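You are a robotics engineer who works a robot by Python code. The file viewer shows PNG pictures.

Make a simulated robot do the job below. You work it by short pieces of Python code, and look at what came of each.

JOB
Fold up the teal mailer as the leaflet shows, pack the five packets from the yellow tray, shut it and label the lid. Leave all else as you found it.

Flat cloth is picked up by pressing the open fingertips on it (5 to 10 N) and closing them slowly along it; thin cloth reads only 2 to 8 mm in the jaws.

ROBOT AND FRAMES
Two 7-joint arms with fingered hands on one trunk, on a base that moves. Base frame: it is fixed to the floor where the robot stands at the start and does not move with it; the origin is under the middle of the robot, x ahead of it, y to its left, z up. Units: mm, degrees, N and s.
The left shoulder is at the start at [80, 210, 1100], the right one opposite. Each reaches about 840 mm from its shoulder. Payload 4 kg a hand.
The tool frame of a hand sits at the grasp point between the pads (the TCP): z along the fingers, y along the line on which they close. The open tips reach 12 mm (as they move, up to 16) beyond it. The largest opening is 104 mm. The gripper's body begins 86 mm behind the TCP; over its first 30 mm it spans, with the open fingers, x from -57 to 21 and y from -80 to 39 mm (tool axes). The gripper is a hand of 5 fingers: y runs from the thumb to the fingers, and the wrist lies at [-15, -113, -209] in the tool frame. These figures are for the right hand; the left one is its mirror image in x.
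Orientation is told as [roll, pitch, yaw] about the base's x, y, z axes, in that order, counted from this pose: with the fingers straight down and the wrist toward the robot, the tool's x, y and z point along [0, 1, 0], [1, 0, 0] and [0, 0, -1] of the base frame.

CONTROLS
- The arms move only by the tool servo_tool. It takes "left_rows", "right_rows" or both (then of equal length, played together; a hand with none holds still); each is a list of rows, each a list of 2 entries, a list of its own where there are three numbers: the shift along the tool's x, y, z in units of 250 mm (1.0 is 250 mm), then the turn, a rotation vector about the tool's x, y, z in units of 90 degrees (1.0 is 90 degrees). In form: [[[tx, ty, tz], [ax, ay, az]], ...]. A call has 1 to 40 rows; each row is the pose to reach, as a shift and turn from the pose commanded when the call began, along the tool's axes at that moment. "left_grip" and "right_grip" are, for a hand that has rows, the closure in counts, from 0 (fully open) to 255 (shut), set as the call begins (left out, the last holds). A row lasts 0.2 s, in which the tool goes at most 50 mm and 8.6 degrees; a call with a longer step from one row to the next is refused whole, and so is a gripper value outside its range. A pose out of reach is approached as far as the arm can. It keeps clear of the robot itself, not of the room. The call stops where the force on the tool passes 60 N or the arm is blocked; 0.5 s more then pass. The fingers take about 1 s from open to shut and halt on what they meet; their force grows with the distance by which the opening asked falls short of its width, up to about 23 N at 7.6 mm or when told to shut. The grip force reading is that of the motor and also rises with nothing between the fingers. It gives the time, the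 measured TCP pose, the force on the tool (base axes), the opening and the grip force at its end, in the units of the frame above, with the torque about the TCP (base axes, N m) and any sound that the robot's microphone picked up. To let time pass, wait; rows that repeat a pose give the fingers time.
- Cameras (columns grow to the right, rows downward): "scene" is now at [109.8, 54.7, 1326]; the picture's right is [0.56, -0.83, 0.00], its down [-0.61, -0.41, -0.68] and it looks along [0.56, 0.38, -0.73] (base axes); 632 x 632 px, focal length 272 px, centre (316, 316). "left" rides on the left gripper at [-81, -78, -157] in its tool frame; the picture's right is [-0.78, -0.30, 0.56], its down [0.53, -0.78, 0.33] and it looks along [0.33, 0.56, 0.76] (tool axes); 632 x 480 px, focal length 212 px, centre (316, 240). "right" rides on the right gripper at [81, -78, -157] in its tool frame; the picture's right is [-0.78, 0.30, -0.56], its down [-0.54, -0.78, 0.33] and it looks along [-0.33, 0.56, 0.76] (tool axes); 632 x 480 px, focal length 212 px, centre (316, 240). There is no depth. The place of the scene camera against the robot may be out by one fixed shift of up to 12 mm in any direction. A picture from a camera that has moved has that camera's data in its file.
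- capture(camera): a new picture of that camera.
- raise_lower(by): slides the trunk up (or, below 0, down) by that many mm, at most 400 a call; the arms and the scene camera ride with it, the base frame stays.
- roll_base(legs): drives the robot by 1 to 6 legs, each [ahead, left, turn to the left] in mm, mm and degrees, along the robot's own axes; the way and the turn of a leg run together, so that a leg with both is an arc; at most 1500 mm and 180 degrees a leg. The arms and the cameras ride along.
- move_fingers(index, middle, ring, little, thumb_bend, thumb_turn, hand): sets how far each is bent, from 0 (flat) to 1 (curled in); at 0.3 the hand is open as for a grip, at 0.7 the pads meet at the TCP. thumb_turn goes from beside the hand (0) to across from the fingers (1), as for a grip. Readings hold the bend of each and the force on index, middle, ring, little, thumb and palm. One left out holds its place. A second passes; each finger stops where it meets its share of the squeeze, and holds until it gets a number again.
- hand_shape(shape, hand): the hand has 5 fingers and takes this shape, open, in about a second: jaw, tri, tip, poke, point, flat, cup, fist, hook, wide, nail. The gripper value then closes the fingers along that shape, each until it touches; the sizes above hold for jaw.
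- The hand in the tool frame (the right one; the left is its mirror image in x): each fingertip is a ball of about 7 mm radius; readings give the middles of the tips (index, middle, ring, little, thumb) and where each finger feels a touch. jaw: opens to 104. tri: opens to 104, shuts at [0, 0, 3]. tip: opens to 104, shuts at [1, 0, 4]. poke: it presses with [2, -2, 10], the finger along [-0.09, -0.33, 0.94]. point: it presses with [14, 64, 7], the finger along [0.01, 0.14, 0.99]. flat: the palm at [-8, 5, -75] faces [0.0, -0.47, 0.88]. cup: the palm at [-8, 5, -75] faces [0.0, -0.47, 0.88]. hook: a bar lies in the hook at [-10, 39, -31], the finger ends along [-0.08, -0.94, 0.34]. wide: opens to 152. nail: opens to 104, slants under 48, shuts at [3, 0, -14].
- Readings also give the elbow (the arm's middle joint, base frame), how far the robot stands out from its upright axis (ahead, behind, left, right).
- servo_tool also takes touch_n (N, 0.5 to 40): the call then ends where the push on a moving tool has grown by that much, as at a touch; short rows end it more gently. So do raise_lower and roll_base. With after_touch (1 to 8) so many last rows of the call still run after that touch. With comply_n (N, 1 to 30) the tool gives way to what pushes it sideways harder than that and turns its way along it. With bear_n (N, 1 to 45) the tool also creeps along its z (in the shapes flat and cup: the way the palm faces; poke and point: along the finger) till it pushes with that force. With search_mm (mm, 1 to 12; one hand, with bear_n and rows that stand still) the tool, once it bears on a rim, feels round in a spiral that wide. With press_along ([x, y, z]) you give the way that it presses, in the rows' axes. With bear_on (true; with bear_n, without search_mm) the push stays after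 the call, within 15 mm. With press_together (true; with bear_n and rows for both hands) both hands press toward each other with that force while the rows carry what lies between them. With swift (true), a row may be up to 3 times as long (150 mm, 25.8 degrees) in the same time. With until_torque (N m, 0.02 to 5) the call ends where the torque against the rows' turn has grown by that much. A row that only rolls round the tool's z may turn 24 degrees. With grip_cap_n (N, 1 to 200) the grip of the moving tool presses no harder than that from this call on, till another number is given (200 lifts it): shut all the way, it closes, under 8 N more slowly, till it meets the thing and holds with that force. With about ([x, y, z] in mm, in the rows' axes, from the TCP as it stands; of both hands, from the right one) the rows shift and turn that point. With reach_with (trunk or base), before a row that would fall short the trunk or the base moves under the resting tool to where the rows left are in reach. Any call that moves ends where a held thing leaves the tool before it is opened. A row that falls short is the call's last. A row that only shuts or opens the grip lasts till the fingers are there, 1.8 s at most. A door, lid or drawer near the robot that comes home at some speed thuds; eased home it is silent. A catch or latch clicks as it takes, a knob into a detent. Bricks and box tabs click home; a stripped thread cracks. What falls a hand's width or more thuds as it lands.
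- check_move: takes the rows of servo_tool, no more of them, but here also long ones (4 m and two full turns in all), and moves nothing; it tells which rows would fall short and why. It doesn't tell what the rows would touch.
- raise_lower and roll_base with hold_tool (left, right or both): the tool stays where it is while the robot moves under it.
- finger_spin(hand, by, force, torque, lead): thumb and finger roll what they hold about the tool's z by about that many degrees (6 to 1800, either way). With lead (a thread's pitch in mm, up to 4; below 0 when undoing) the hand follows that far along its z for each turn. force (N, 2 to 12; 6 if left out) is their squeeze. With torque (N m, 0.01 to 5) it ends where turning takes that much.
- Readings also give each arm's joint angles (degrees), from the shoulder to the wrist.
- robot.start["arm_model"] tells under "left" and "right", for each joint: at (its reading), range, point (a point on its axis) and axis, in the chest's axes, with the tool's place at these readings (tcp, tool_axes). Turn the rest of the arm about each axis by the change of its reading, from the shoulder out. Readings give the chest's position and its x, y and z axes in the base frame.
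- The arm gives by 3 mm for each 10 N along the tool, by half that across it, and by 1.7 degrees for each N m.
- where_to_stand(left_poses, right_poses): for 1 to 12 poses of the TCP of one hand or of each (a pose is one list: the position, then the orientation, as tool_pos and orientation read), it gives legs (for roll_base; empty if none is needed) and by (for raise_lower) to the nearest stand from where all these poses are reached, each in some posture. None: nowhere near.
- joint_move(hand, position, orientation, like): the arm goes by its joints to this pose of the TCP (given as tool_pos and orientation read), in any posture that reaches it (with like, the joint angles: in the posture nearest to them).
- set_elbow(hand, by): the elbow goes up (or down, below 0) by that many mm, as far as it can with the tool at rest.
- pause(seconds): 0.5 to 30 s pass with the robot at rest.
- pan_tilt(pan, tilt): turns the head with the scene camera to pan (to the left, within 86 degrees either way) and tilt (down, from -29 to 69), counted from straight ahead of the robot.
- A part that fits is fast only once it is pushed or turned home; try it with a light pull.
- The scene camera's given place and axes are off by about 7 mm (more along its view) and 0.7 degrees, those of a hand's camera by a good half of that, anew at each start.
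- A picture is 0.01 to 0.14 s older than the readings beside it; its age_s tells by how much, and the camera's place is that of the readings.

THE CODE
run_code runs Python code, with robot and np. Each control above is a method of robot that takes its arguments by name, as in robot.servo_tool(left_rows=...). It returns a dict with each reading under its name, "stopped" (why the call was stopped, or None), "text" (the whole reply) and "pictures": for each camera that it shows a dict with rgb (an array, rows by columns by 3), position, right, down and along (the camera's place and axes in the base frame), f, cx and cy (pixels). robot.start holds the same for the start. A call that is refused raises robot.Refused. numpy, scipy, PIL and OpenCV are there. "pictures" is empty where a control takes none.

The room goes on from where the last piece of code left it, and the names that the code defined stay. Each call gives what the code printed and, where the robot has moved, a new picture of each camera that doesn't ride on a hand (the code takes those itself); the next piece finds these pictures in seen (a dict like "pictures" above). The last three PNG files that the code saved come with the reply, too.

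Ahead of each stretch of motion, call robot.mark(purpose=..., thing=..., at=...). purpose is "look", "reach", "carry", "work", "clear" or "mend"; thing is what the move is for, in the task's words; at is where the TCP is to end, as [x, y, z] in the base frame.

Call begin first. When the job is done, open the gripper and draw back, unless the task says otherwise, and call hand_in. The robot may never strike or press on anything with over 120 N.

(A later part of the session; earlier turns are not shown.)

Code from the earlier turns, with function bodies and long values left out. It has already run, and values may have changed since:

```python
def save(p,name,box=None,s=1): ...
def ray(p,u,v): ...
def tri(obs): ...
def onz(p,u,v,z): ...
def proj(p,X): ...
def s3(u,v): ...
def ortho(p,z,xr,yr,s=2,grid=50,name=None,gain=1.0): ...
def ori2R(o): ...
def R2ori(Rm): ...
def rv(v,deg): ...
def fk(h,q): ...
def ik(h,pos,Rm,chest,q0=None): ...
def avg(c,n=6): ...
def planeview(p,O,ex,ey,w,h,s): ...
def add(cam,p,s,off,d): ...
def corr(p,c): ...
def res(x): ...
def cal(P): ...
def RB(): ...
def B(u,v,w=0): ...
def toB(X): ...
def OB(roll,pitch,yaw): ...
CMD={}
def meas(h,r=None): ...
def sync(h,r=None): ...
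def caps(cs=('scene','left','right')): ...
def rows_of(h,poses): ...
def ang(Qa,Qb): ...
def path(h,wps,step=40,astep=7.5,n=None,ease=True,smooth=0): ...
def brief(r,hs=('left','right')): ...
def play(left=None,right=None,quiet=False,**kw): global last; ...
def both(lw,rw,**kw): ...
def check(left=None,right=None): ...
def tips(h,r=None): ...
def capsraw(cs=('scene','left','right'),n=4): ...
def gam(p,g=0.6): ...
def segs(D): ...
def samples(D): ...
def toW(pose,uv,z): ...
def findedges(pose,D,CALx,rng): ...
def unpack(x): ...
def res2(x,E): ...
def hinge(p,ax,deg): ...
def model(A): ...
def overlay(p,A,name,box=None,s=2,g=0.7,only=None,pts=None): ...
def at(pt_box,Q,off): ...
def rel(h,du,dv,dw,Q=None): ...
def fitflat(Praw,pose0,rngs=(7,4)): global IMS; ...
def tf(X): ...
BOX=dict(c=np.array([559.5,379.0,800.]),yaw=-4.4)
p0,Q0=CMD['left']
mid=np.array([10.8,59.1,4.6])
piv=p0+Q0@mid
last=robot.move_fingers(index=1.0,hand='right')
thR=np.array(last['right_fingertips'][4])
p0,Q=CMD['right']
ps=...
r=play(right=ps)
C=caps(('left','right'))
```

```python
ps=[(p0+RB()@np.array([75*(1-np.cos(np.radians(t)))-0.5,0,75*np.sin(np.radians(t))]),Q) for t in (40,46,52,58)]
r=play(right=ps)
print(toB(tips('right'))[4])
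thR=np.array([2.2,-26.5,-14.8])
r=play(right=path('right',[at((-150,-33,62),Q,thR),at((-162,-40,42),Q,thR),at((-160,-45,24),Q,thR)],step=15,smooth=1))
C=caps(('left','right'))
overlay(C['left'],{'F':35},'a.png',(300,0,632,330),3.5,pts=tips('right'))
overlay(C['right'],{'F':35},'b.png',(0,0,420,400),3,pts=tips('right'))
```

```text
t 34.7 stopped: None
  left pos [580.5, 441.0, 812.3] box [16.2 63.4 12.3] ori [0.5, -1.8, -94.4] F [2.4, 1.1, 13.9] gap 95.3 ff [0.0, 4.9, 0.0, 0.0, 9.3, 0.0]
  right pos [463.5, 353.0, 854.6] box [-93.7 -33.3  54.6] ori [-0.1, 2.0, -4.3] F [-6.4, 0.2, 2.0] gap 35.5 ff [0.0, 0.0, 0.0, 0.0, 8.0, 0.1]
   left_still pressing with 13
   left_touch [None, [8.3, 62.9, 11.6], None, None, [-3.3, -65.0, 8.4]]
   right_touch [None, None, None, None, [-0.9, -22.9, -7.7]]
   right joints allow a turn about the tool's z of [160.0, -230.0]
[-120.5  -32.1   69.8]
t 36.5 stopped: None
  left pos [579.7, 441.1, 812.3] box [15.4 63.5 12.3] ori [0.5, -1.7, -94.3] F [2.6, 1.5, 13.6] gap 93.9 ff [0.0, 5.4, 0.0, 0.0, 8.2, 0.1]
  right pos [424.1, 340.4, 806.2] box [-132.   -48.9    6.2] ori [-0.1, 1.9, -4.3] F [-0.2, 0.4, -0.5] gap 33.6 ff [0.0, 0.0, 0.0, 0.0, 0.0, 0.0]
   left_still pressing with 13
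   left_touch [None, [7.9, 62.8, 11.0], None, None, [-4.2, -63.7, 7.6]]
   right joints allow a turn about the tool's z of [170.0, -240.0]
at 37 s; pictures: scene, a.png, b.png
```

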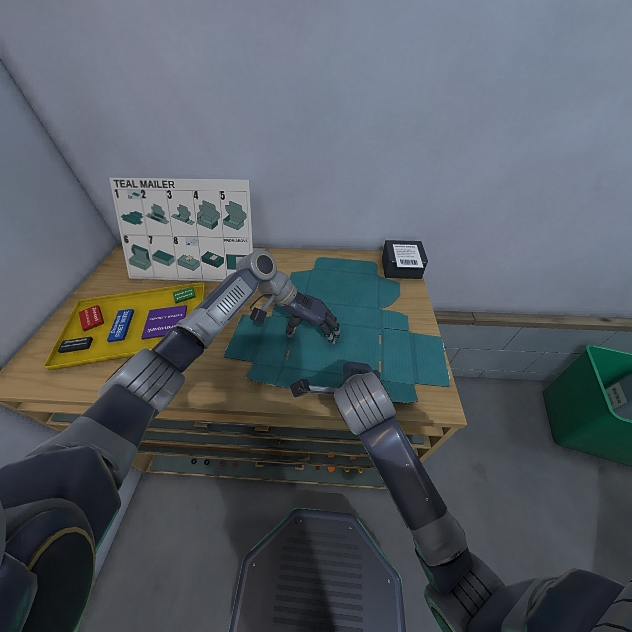

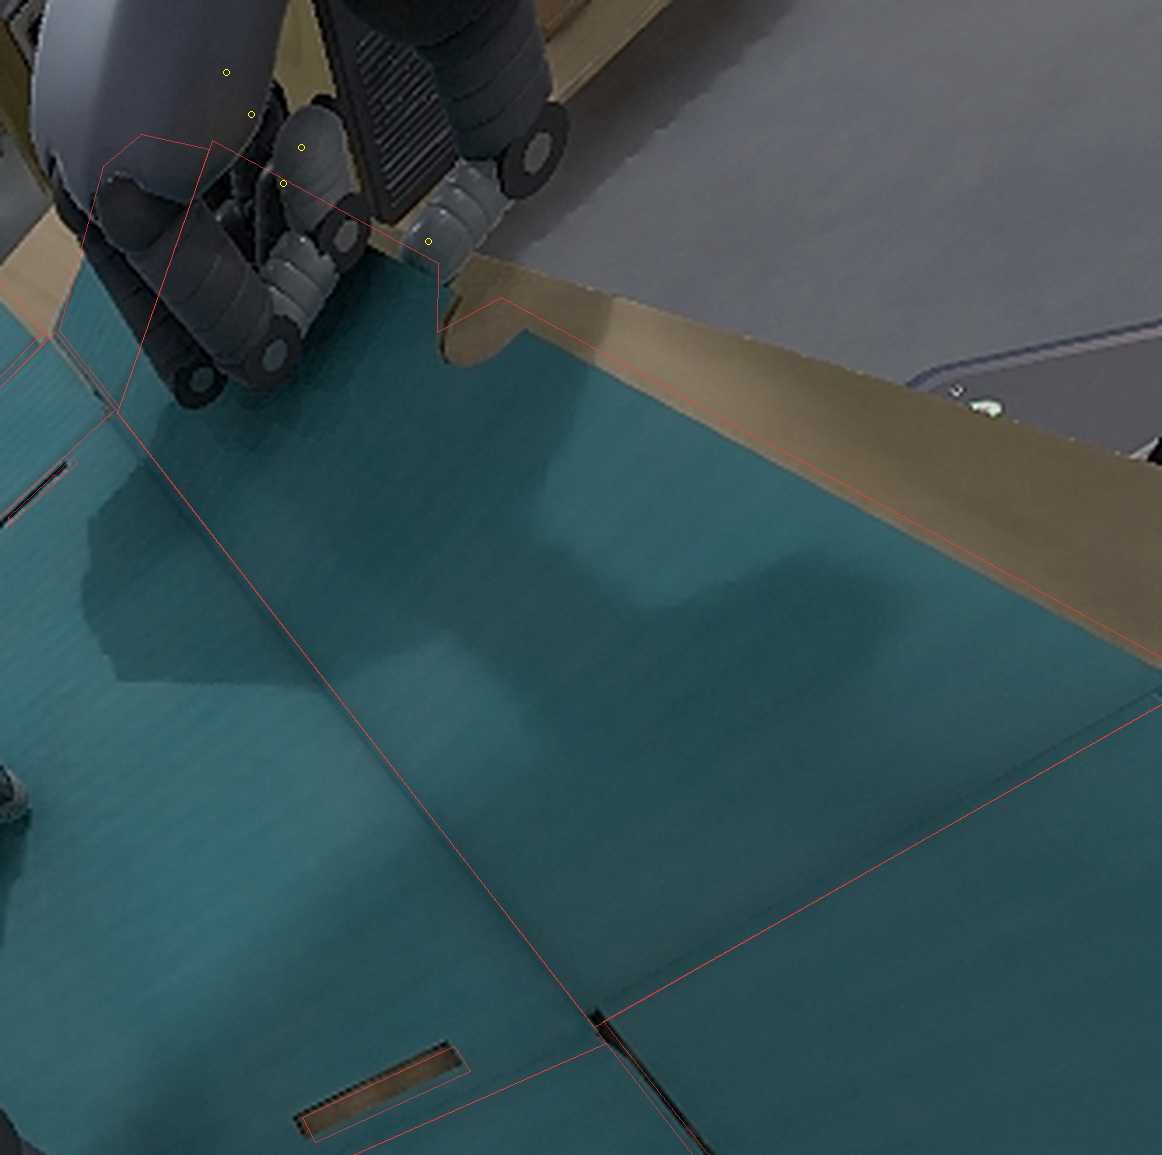

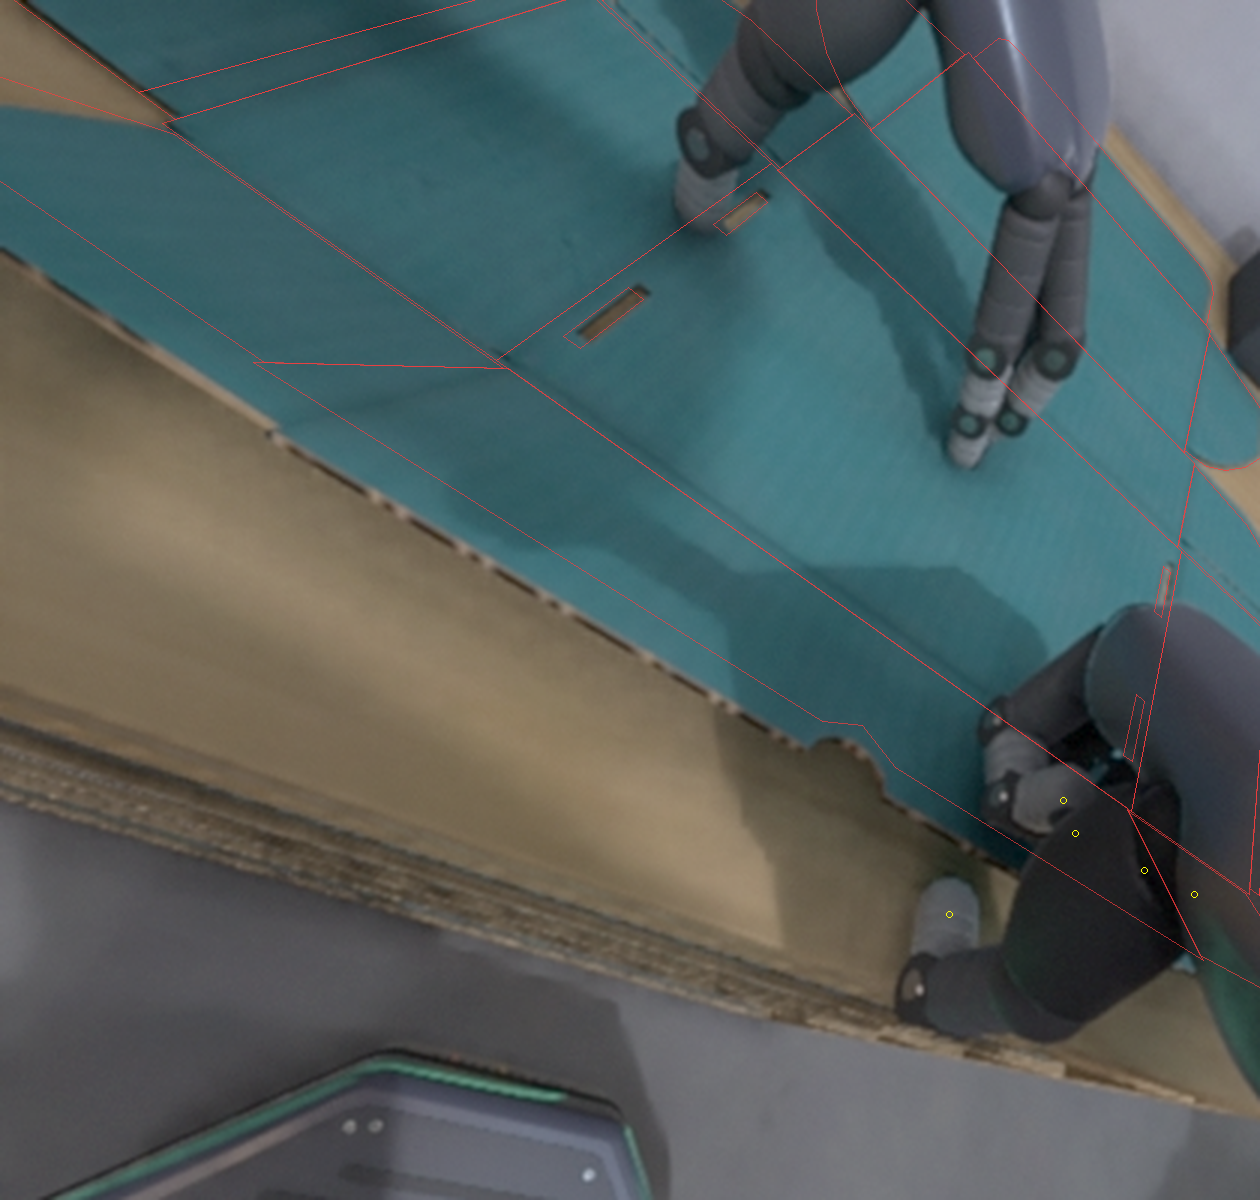

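```python
def angle_from(p,uv,name,idx,key,A,rng=(-10,190)):
    best=[]
    for a in np.arange(rng[0],rng[1],.5):
        X=BOX['c']+RB()@model({**A,key:a})[name][idx];best.append((np.linalg.norm(proj(p,X)-uv),a))
    return tuple(np.round(min(best),1))
print(angle_from(C['right'],(272/3,432/3),'F',5,'F',{}),angle_from(C['right'],(808/3,748/3),'F',4,'F',{}),angle_from(C['left'],(300+526/3.5,330/3.5),'F',4,'F',{}))
print(toB(tri([(C['right'],808/3,748/3),(C['left'],300+526/3.5,330/3.5)])[0]))
print('index DIP',toB(tri([(C['right'],1000/3,796/3),(C['left'],300+345/3.5,235/3.5)])[0]),'PIP',toB(tri([(C['right'],992/3,716/3),(C['left'],300+273/3.5,353/3.5)])[0]))
print(toB(tips('right')))
```

```text
(np.float64(10.5), np.float64(25.0)) (np.float64(1.7), np.float64(29.0)) (np.float64(4.3), np.float64(26.5))
[-143.8    8.9   33.7]
index DIP [-134.4  -36.1   47.5] PIP [-110.5  -30.3   40.7]
[[-134.7  -44.    63.6]
 [-133.9  -58.    53.3]
 [-137.3  -73.8   62.4]
 [-138.8  -85.3   68.3]
 [-157.5  -48.7   21.6]]
at 37 s; pictures: none, as the robot has not moved
```

```python
thR=np.array(last['right_fingertips'][4]);print(thR)
def fw(th,r=62,off=9,v=-48):
    t=np.radians(th);return (-79-r*np.cos(t)-off*np.sin(t),v,1+r*np.sin(t)-off*np.cos(t))
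r=play(right=path('right',[at(fw(t),Q,thR) for t in range(27,124,8)],step=14))
print(toB(tips('right'))[4])
C=caps(('left','right'))
overlay(C['left'],{'F':120},'a.png',(200,0,632,400),3,pts=tips('right'))
r=play(right=path('right',[at(fw(t),Q,thR) for t in(110,100,90,78)],step=14))
C=caps(('left','right'))
overlay(C['left'],{'F':90},'b.png',(200,0,632,400),3,pts=tips('right'))
overlay(C['right'],{'F':90},'c.png',(0,80,420,480),3,pts=tips('right'))
```

```text
[  0.2 -26.  -14.5]
t 41.3 stopped: None
  left pos [580.0, 439.8, 813.2] box [15.8 62.2 13.2] ori [0.5, -1.7, -94.6] F [3.0, 1.5, 13.3] gap 93.5 ff [0.0, 5.0, 0.1, 0.1, 7.9, 0.0]
  right pos [530.6, 330.8, 840.3] box [-25.1 -50.3  40.3] ori [-0.1, 1.9, -4.3] F [-4.2, 0.7, 1.3] gap 34.9 ff [0.0, 0.0, 0.0, 0.0, 3.9, 0.0]
   left_still pressing with 13
   left_touch [None, [8.1, 62.6, 11.0], None, None, [-4.4, -64.4, 7.2]]
   right_touch [None, None, None, None, [-1.6, -22.8, -6.9]]
   right joints allow a turn about the tool's z of [150.0, -200.0]
[-53.1 -48.3  55.8]
t 44.1 stopped: None
  left pos [580.4, 440.1, 813.5] box [16.2 62.5 13.5] ori [0.5, -1.7, -94.6] F [2.5, 1.7, 13.4] gap 93.7 ff [0.0, 6.1, 0.0, 0.0, 7.4, 0.0]
  right pos [485.0, 337.5, 841.4] box [-71.1 -47.1  41.4] ori [-0.1, 1.8, -4.3] F [-1.1, -0.9, 0.6] gap 33.5 ff [0.0, 0.1, 0.0, 0.1, 1.2, 0.1]
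   left_still pressing with 13
   left_touch [None, [8.9, 62.4, 12.5], None, None, [-4.1, -65.3, 8.6]]
   right_touch [None, None, None, None, [1.4, -19.6, -16.8]]
   right joints allow a turn about the tool's z of [160.0, -230.0]
at 44 s; pictures: scene, a.png, b.png, c.png
```

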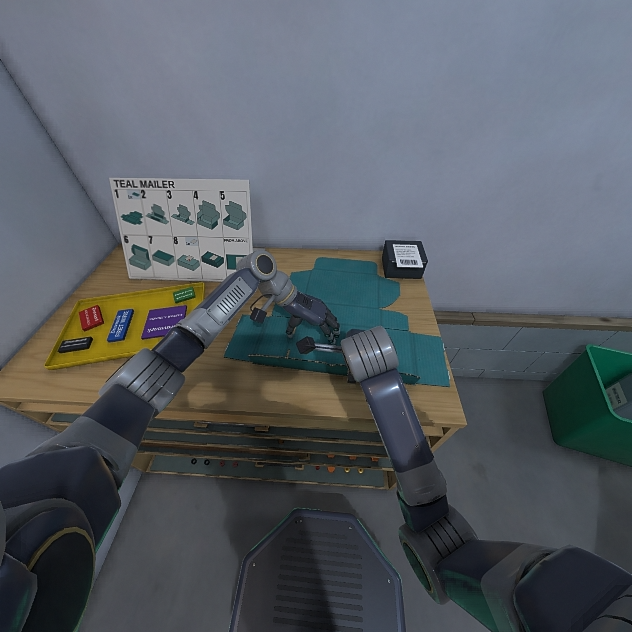

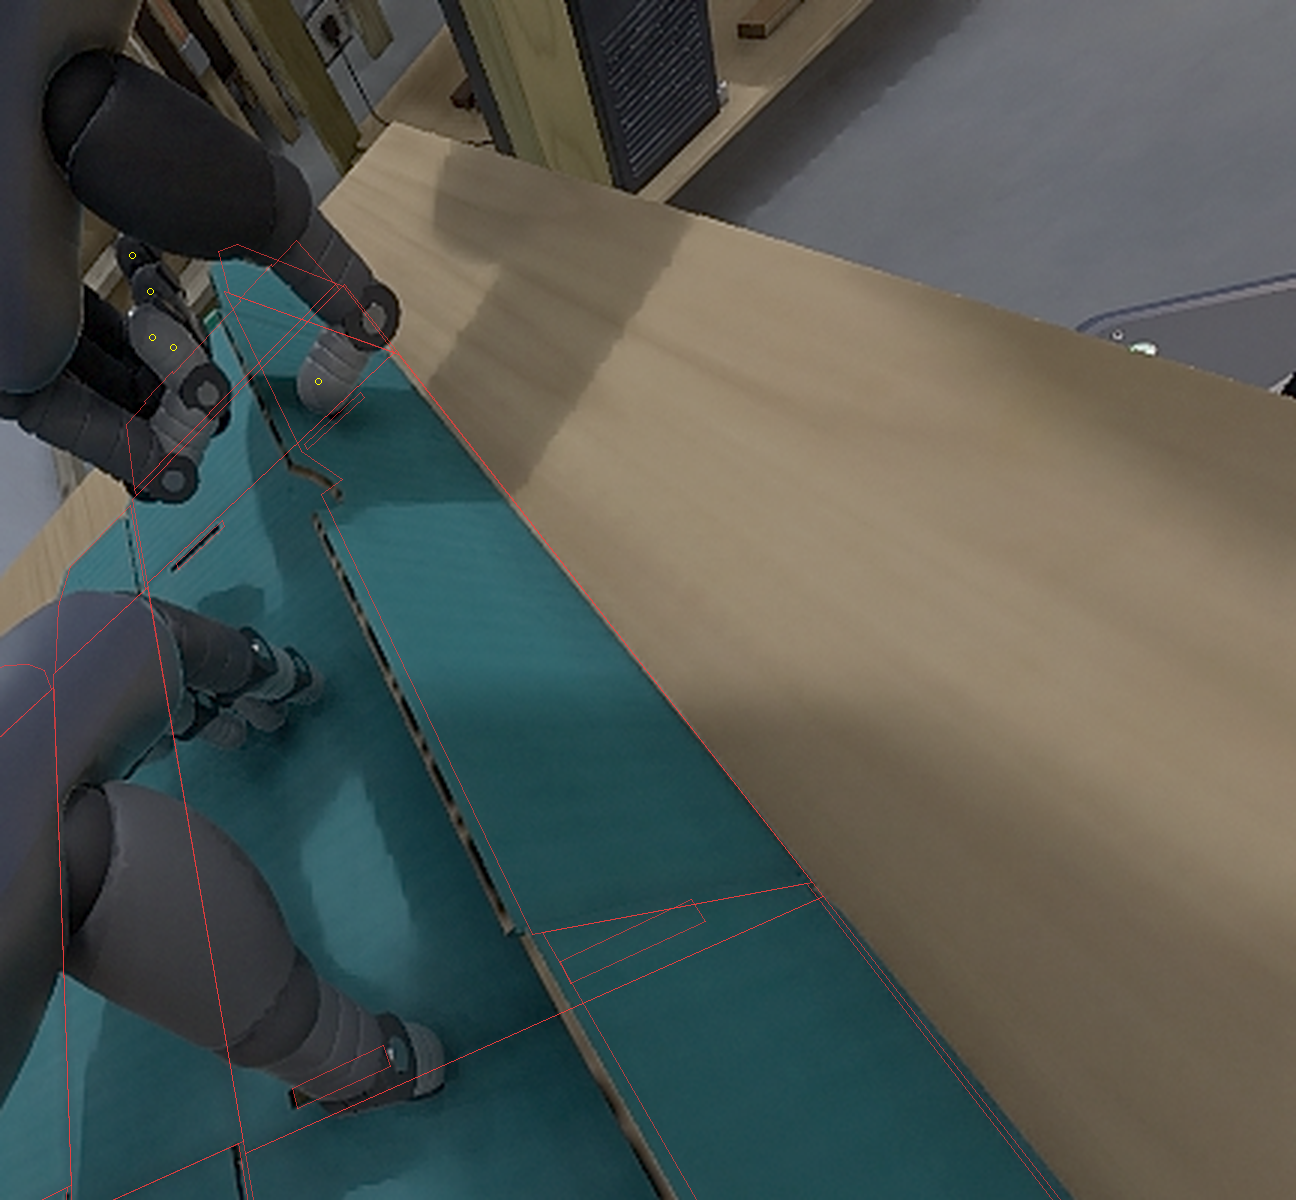

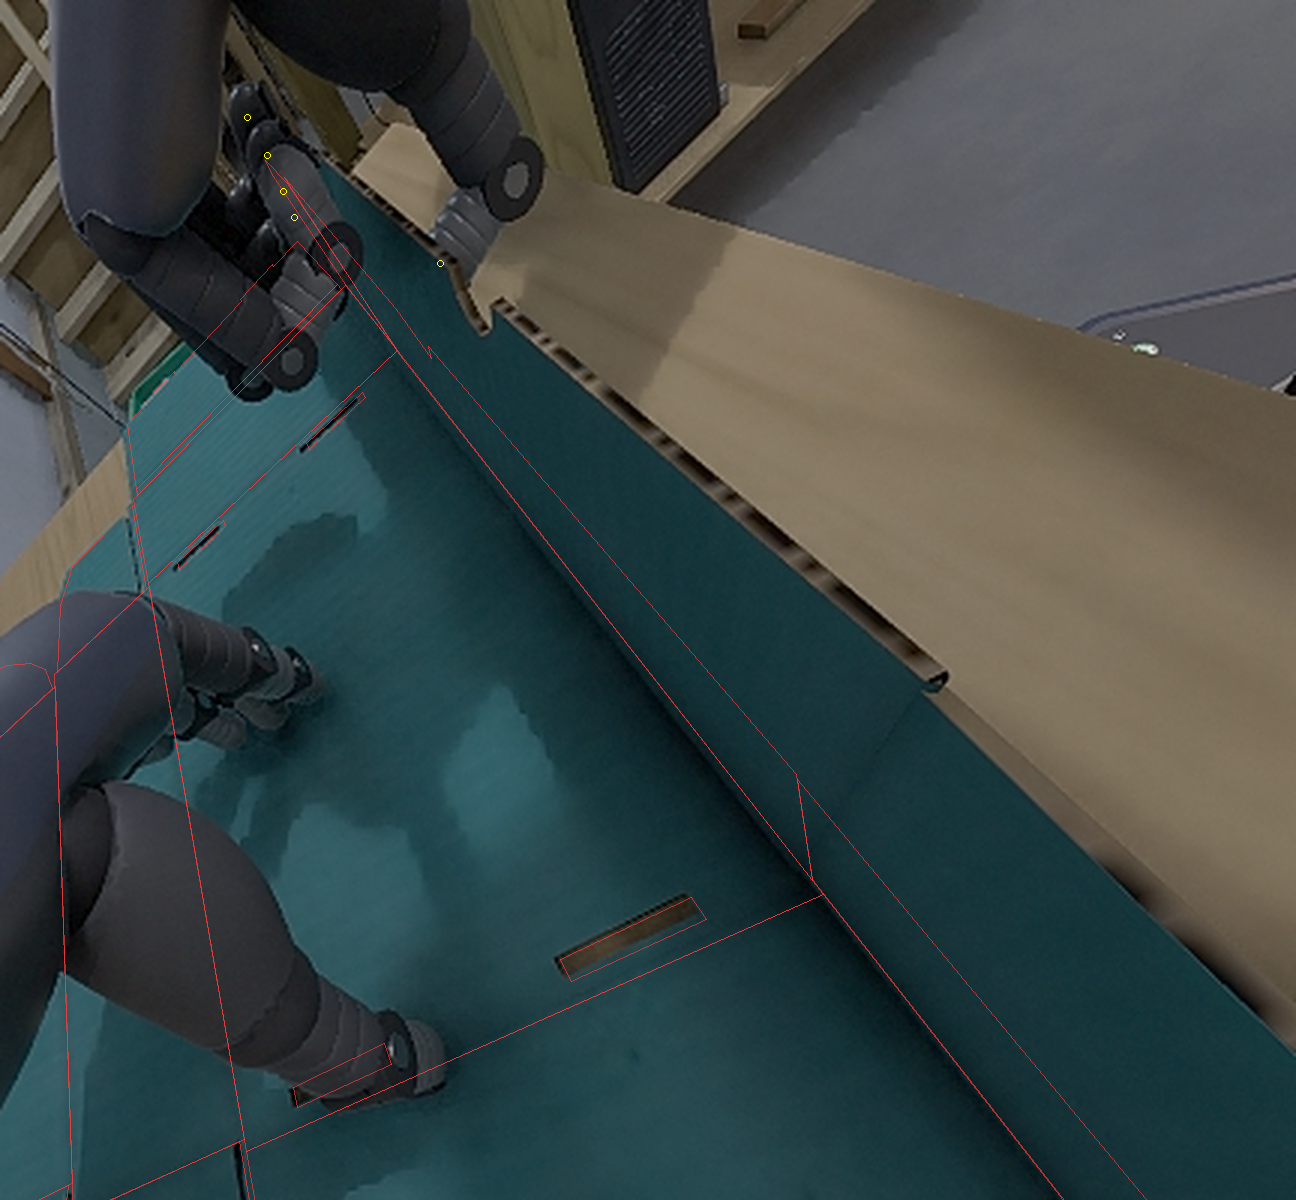

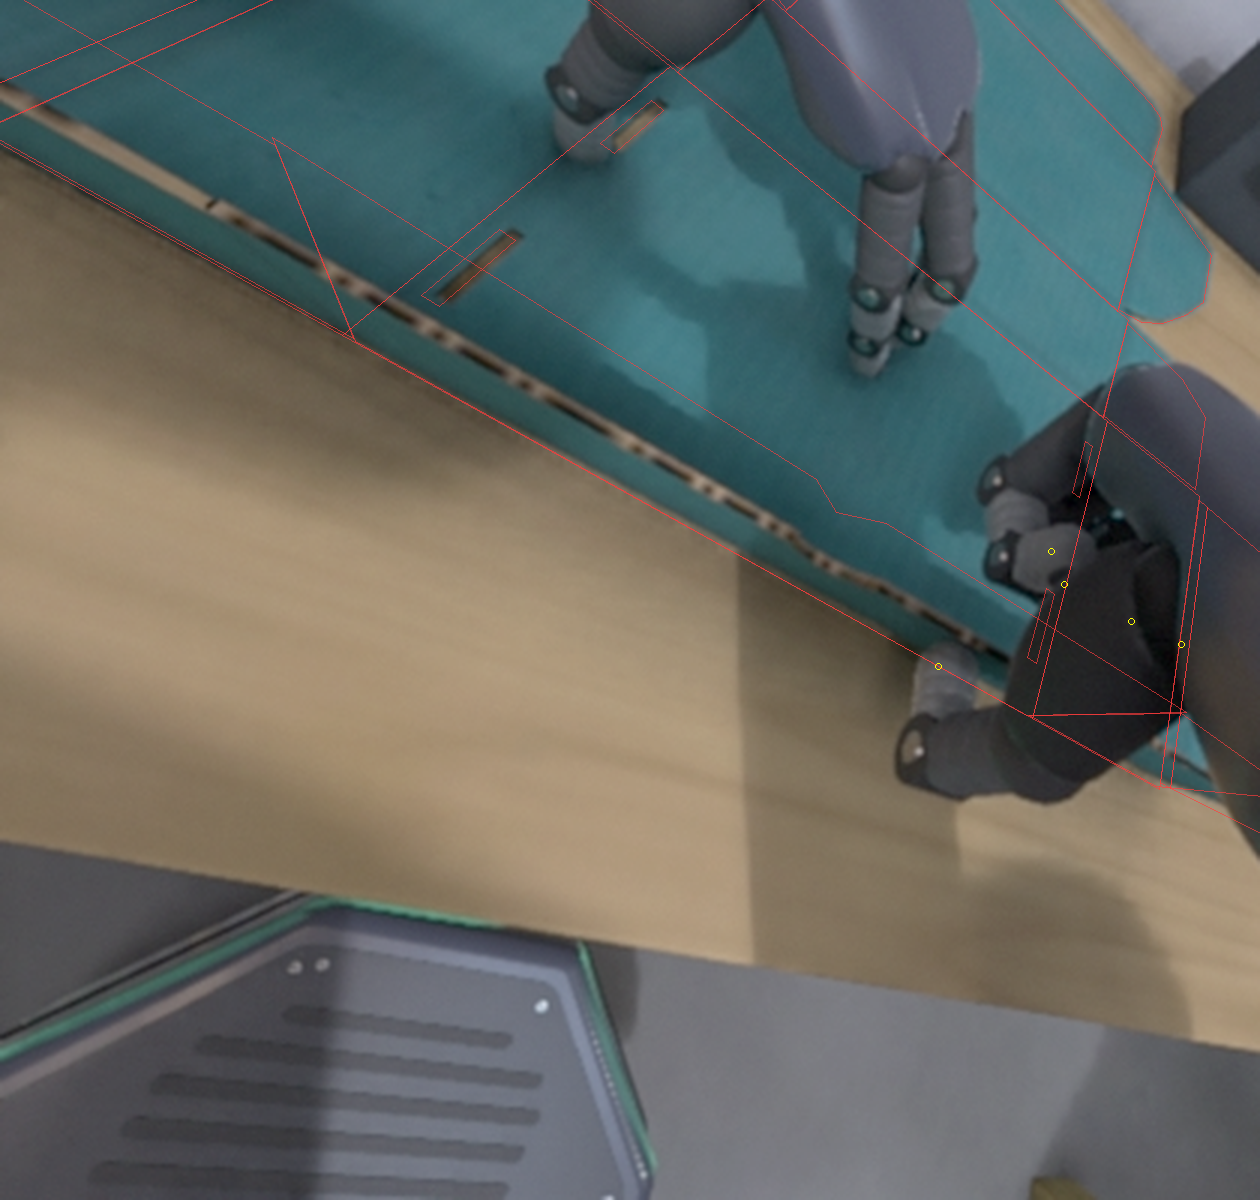

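```python
r=play(right=path('right',[at(fw(t,r=62-(t>130)*(t-130)*.1,off=8,v=-48-min(14,(t-78)*.25)),Q,thR) for t in range(88,169,8)],step=14))
print(toB(tips('right'))[4])
r=play(right=[CMD['right']]*3)
C=caps(('left','right'))
overlay(C['left'],{'F':168},'a.png',(150,0,632,400),2.5,pts=tips('right'))
```

```text
t 48.7 stopped: None
  left pos [575.7, 440.4, 812.6] box [11.4 62.5 12.6] ori [0.9, -1.6, -94.6] F [2.9, -0.4, 13.4] gap 93.6 ff [0.0, 5.4, 0.0, 0.0, 7.2, 0.1]
  right pos [549.8, 317.7, 827.1] box [ -5.  -61.9  27.1] ori [0.1, 2.1, -4.1] F [-30.9, 0.4, 43.9] gap 35.9 ff [0.0, 0.0, 0.0, 0.1, 53.7, 0.0]
   left_still pressing with 13
   left_touch [None, [7.3, 62.8, 11.9], None, None, [-3.8, -63.8, 7.8]]
   right_touch [None, None, None, None, [-2.1, -26.0, -7.0]]
   right joints allow a turn about the tool's z of [120.0, -150.0]
[-35.3 -61.2  42.3]
t 49.8 stopped: None
  left pos [576.1, 440.3, 812.3] box [11.8 62.4 12.3] ori [1.0, -1.4, -94.6] F [3.8, 0.0, 11.7] gap 93.6 ff [0.0, 3.0, 0.0, 0.0, 9.6, 0.0]
  right pos [550.2, 317.7, 827.0] box [ -4.6 -61.8  27. ] ori [0.2, 2.3, -4.2] F [-32.9, 0.9, 43.2] gap 36.3 ff [0.1, 0.0, 0.0, 0.0, 53.9, 0.0]
   left_mean force [2.87, 0.16, 12.83]
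   left_still pressing with 13
   left_touch [None, [6.8, 61.9, 10.9], None, None, [-3.6, -63.6, 7.6]]
   right_mean force [-31.57, 1.42, 43.93]
   right_touch [None, None, None, None, [-2.4, -25.5, -6.2]]
   right joints allow a turn about the tool's z of [120.0, -150.0]
at 50 s; pictures: scene, a.png
```

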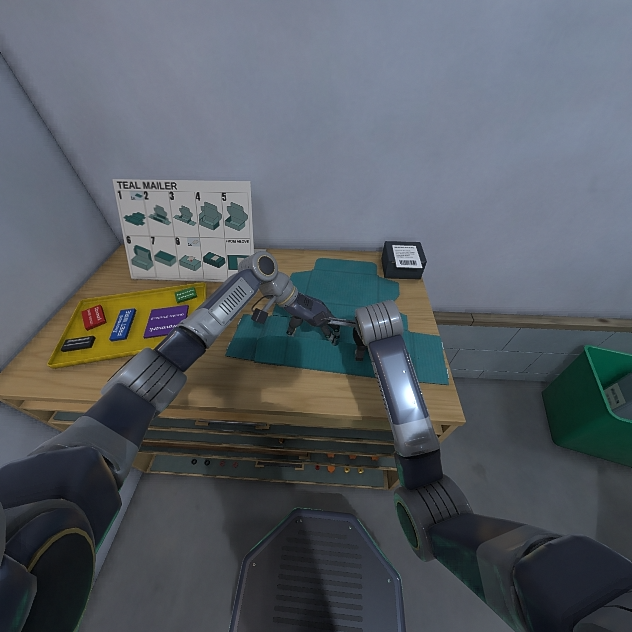

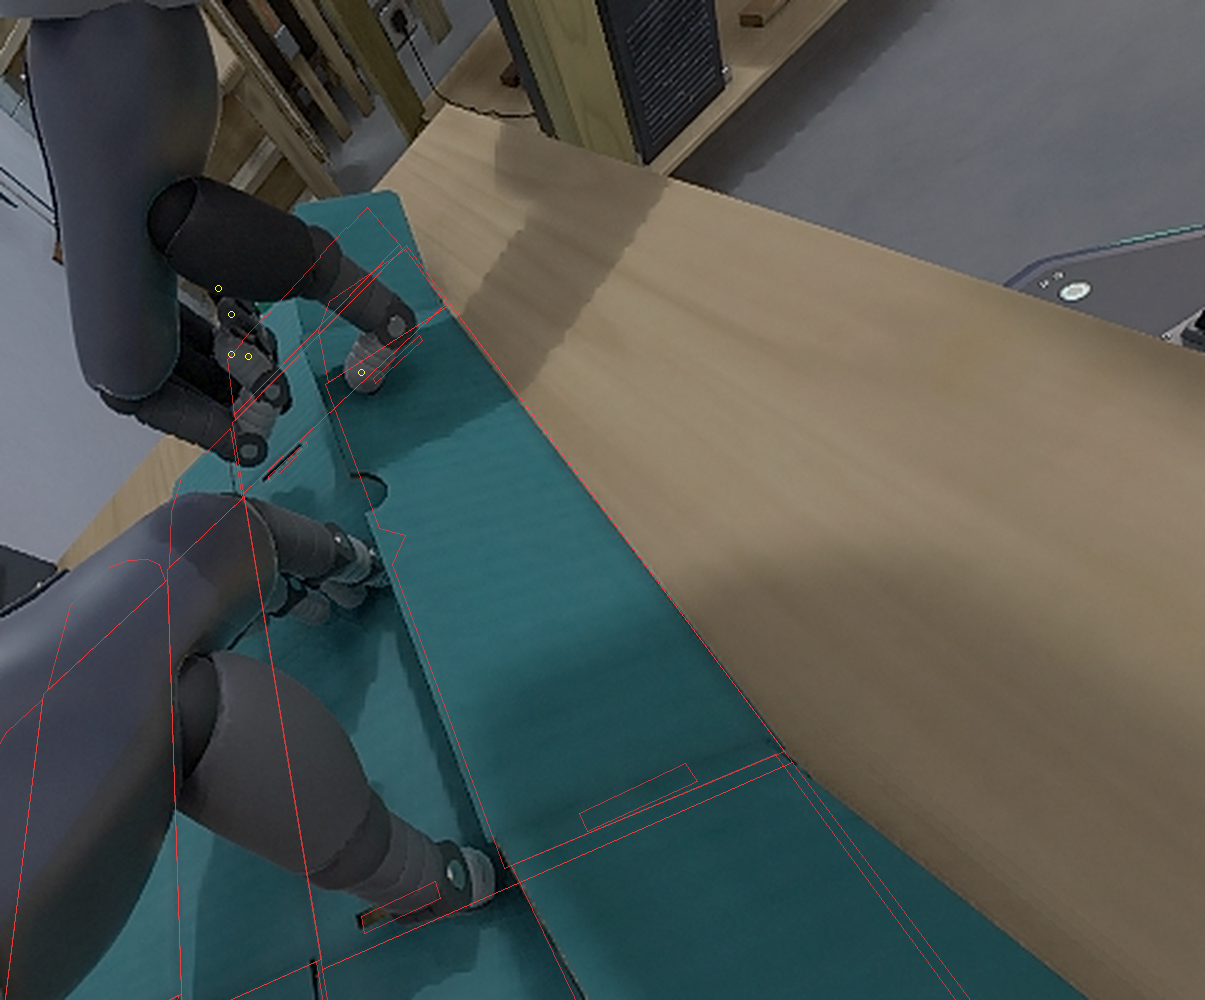

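```python
PA=caps()
r=play(right=path('right',[at(fw(t,r=60,off=9,v=-62),Q,thR) for t in(150,135,120,105,90,75,62)],step=16))
C=caps()
overlay(C['left'],{'F':75},'a.png',(150,0,632,480),2.4,pts=tips('right'))
overlay(C['right'],{'F':75},'b.png',(0,0,480,480),2.4,pts=tips('right'))
overlay(PA['right'],{'F':143},'c.png',(0,0,480,480),2.4)
```

```text
t 54.8 stopped: None
  left pos [578.1, 440.2, 813.3] box [13.8 62.4 13.3] ori [0.2, -1.6, -94.6] F [-2.8, 0.4, 14.0] gap 93.8 ff [0.1, 5.6, 0.1, 0.0, 8.4, 0.0]
  right pos [467.8, 322.6, 832.9] box [-87.1 -63.3  32.9] ori [-0.1, 1.8, -4.3] F [1.6, -0.3, 0.4] gap 33.2 ff [0.1, 0.0, 0.1, 0.1, 0.1, 0.1]
   left_still pressing with 13
   left_touch [None, [8.3, 61.7, 11.2], None, None, [-4.1, -64.3, 8.9]]
   right joints allow a turn about the tool's z of [170.0, -230.0]
at 55 s; pictures: scene, a.png, b.png, c.png
```

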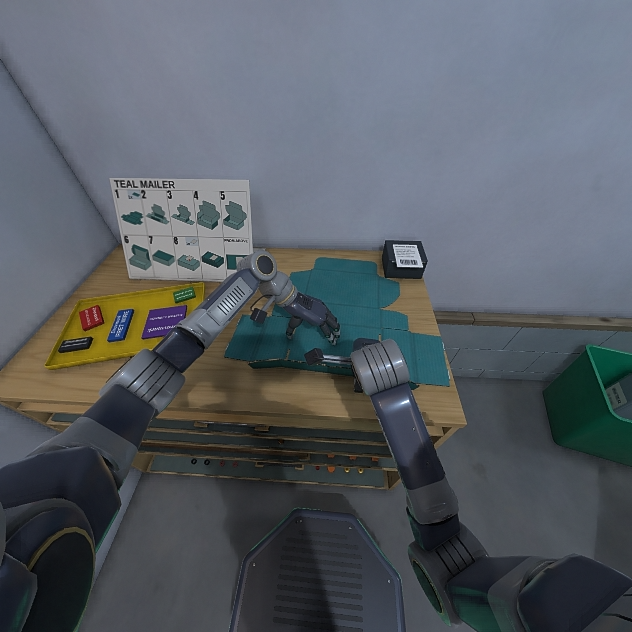

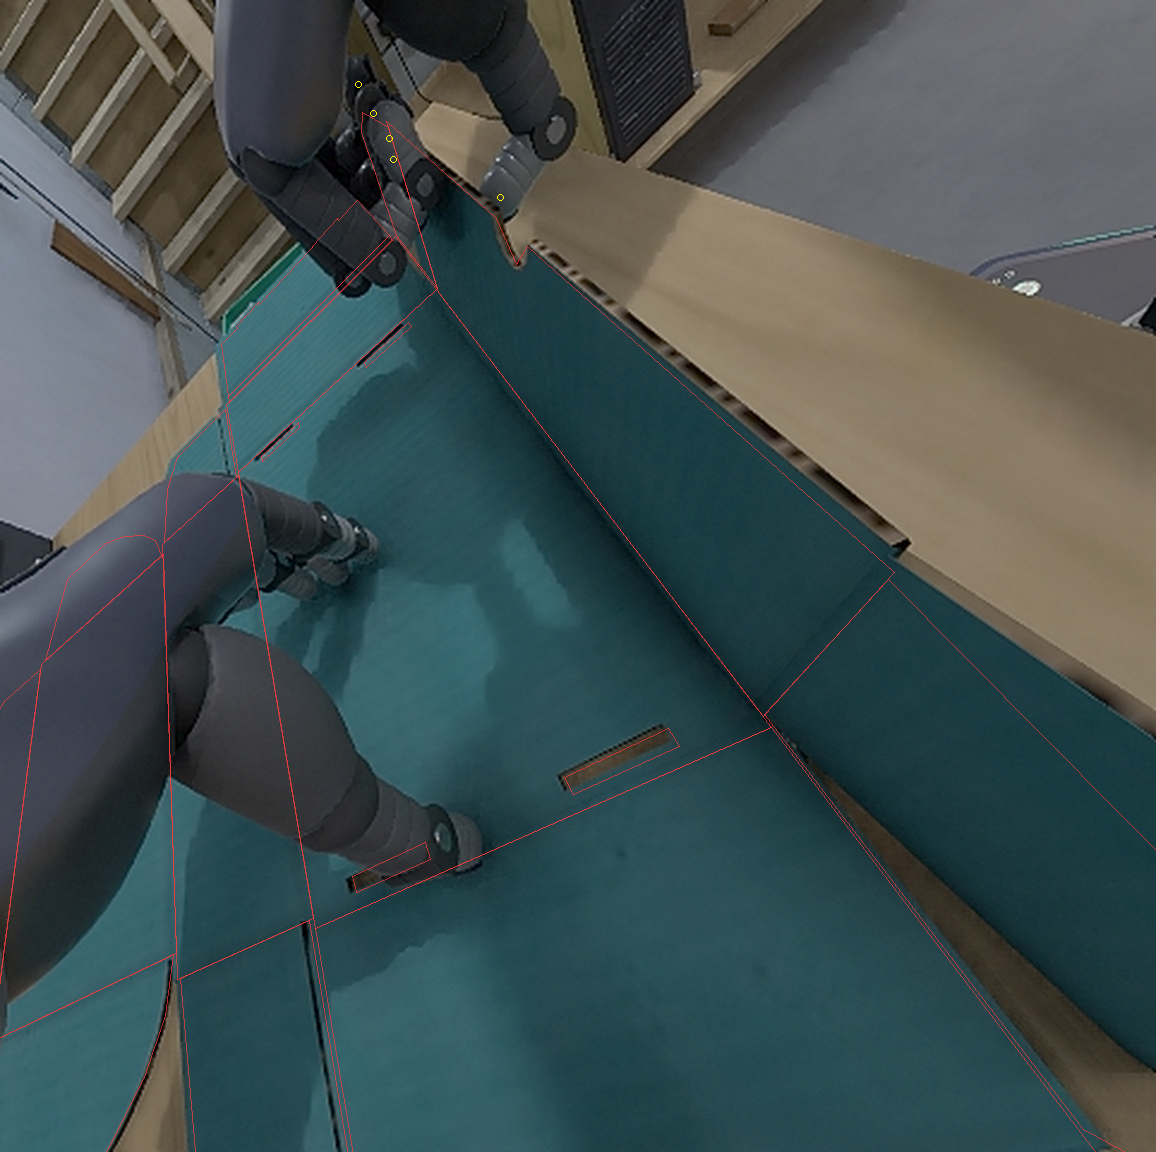

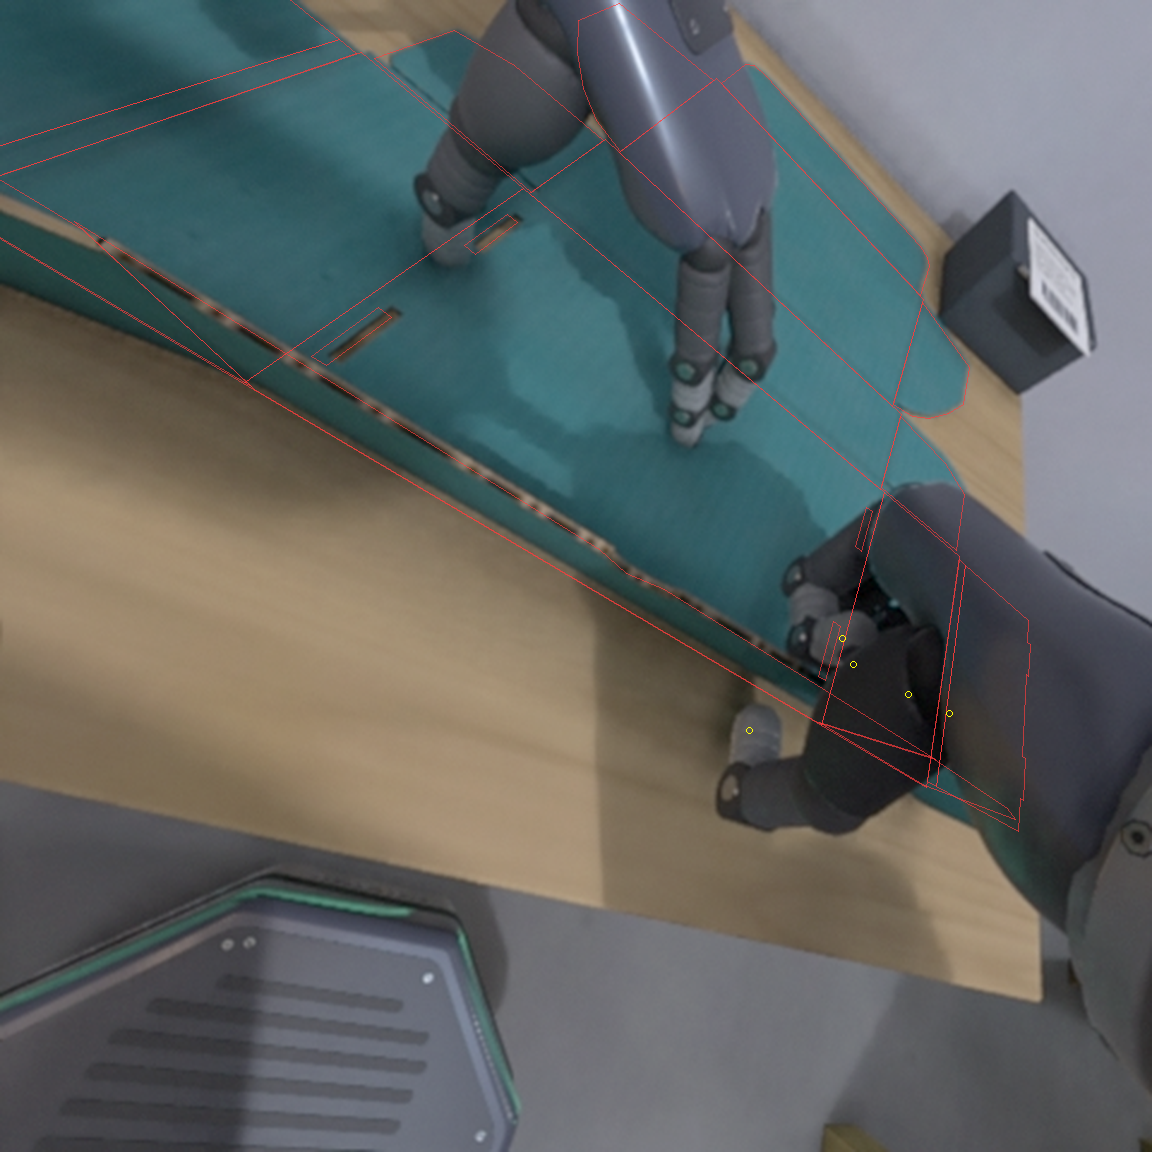

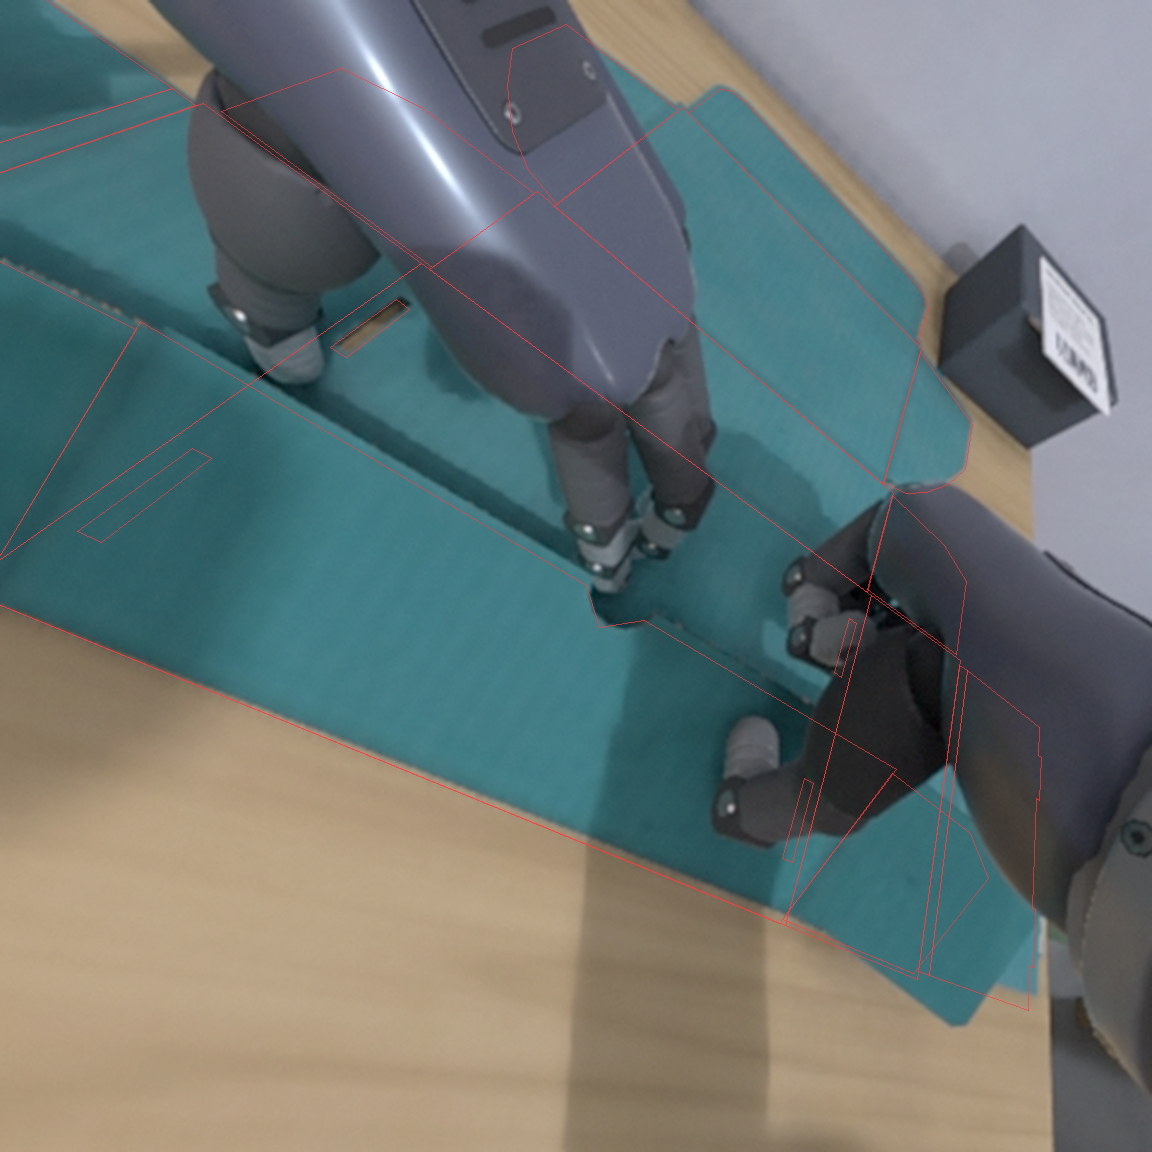

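```python
robot.mark(purpose="clear",thing="teal mailer's front wall",at=list(map(float,B(-70,-110,110))))
r=play(right=path('right',[rel('right',6,0,20),rel('right',8,-10,45),(B(-70,-110,110),OB(0,2,0))],step=30,smooth=1))
C=caps()
overlay(C['left'],{'F':80},'a.png',(150,0,632,480),2.4)
overlay(C['right'],{'F':80},'b.png',(0,0,480,480),2.4)
overlay(C['scene'],{'F':80},'c.png',(210,240,470,420),5)
```

```text
t 56.8 stopped: None
  left pos [578.6, 440.1, 813.3] box [14.4 62.4 13.3] ori [0.2, -1.5, -94.4] F [-4.0, 0.1, 11.6] gap 93.3 ff [0.0, 4.2, 0.0, 0.0, 8.1, 0.1]
  right pos [483.8, 275.1, 910.1] box [ -67.5 -109.4  110.1] ori [0.0, 1.9, -4.3] F [-0.1, -0.4, -0.6] gap 33.2 ff [0.1, 0.0, 0.0, 0.0, 0.1, 0.0]
   left_still pressing with 13
   left_touch [None, [8.8, 61.9, 11.1], None, None, [-3.2, -64.7, 7.3]]
   right joints allow a turn about the tool's z of [180.0, -220.0]
at 57 s; pictures: scene, a.png, b.png, c.png
```

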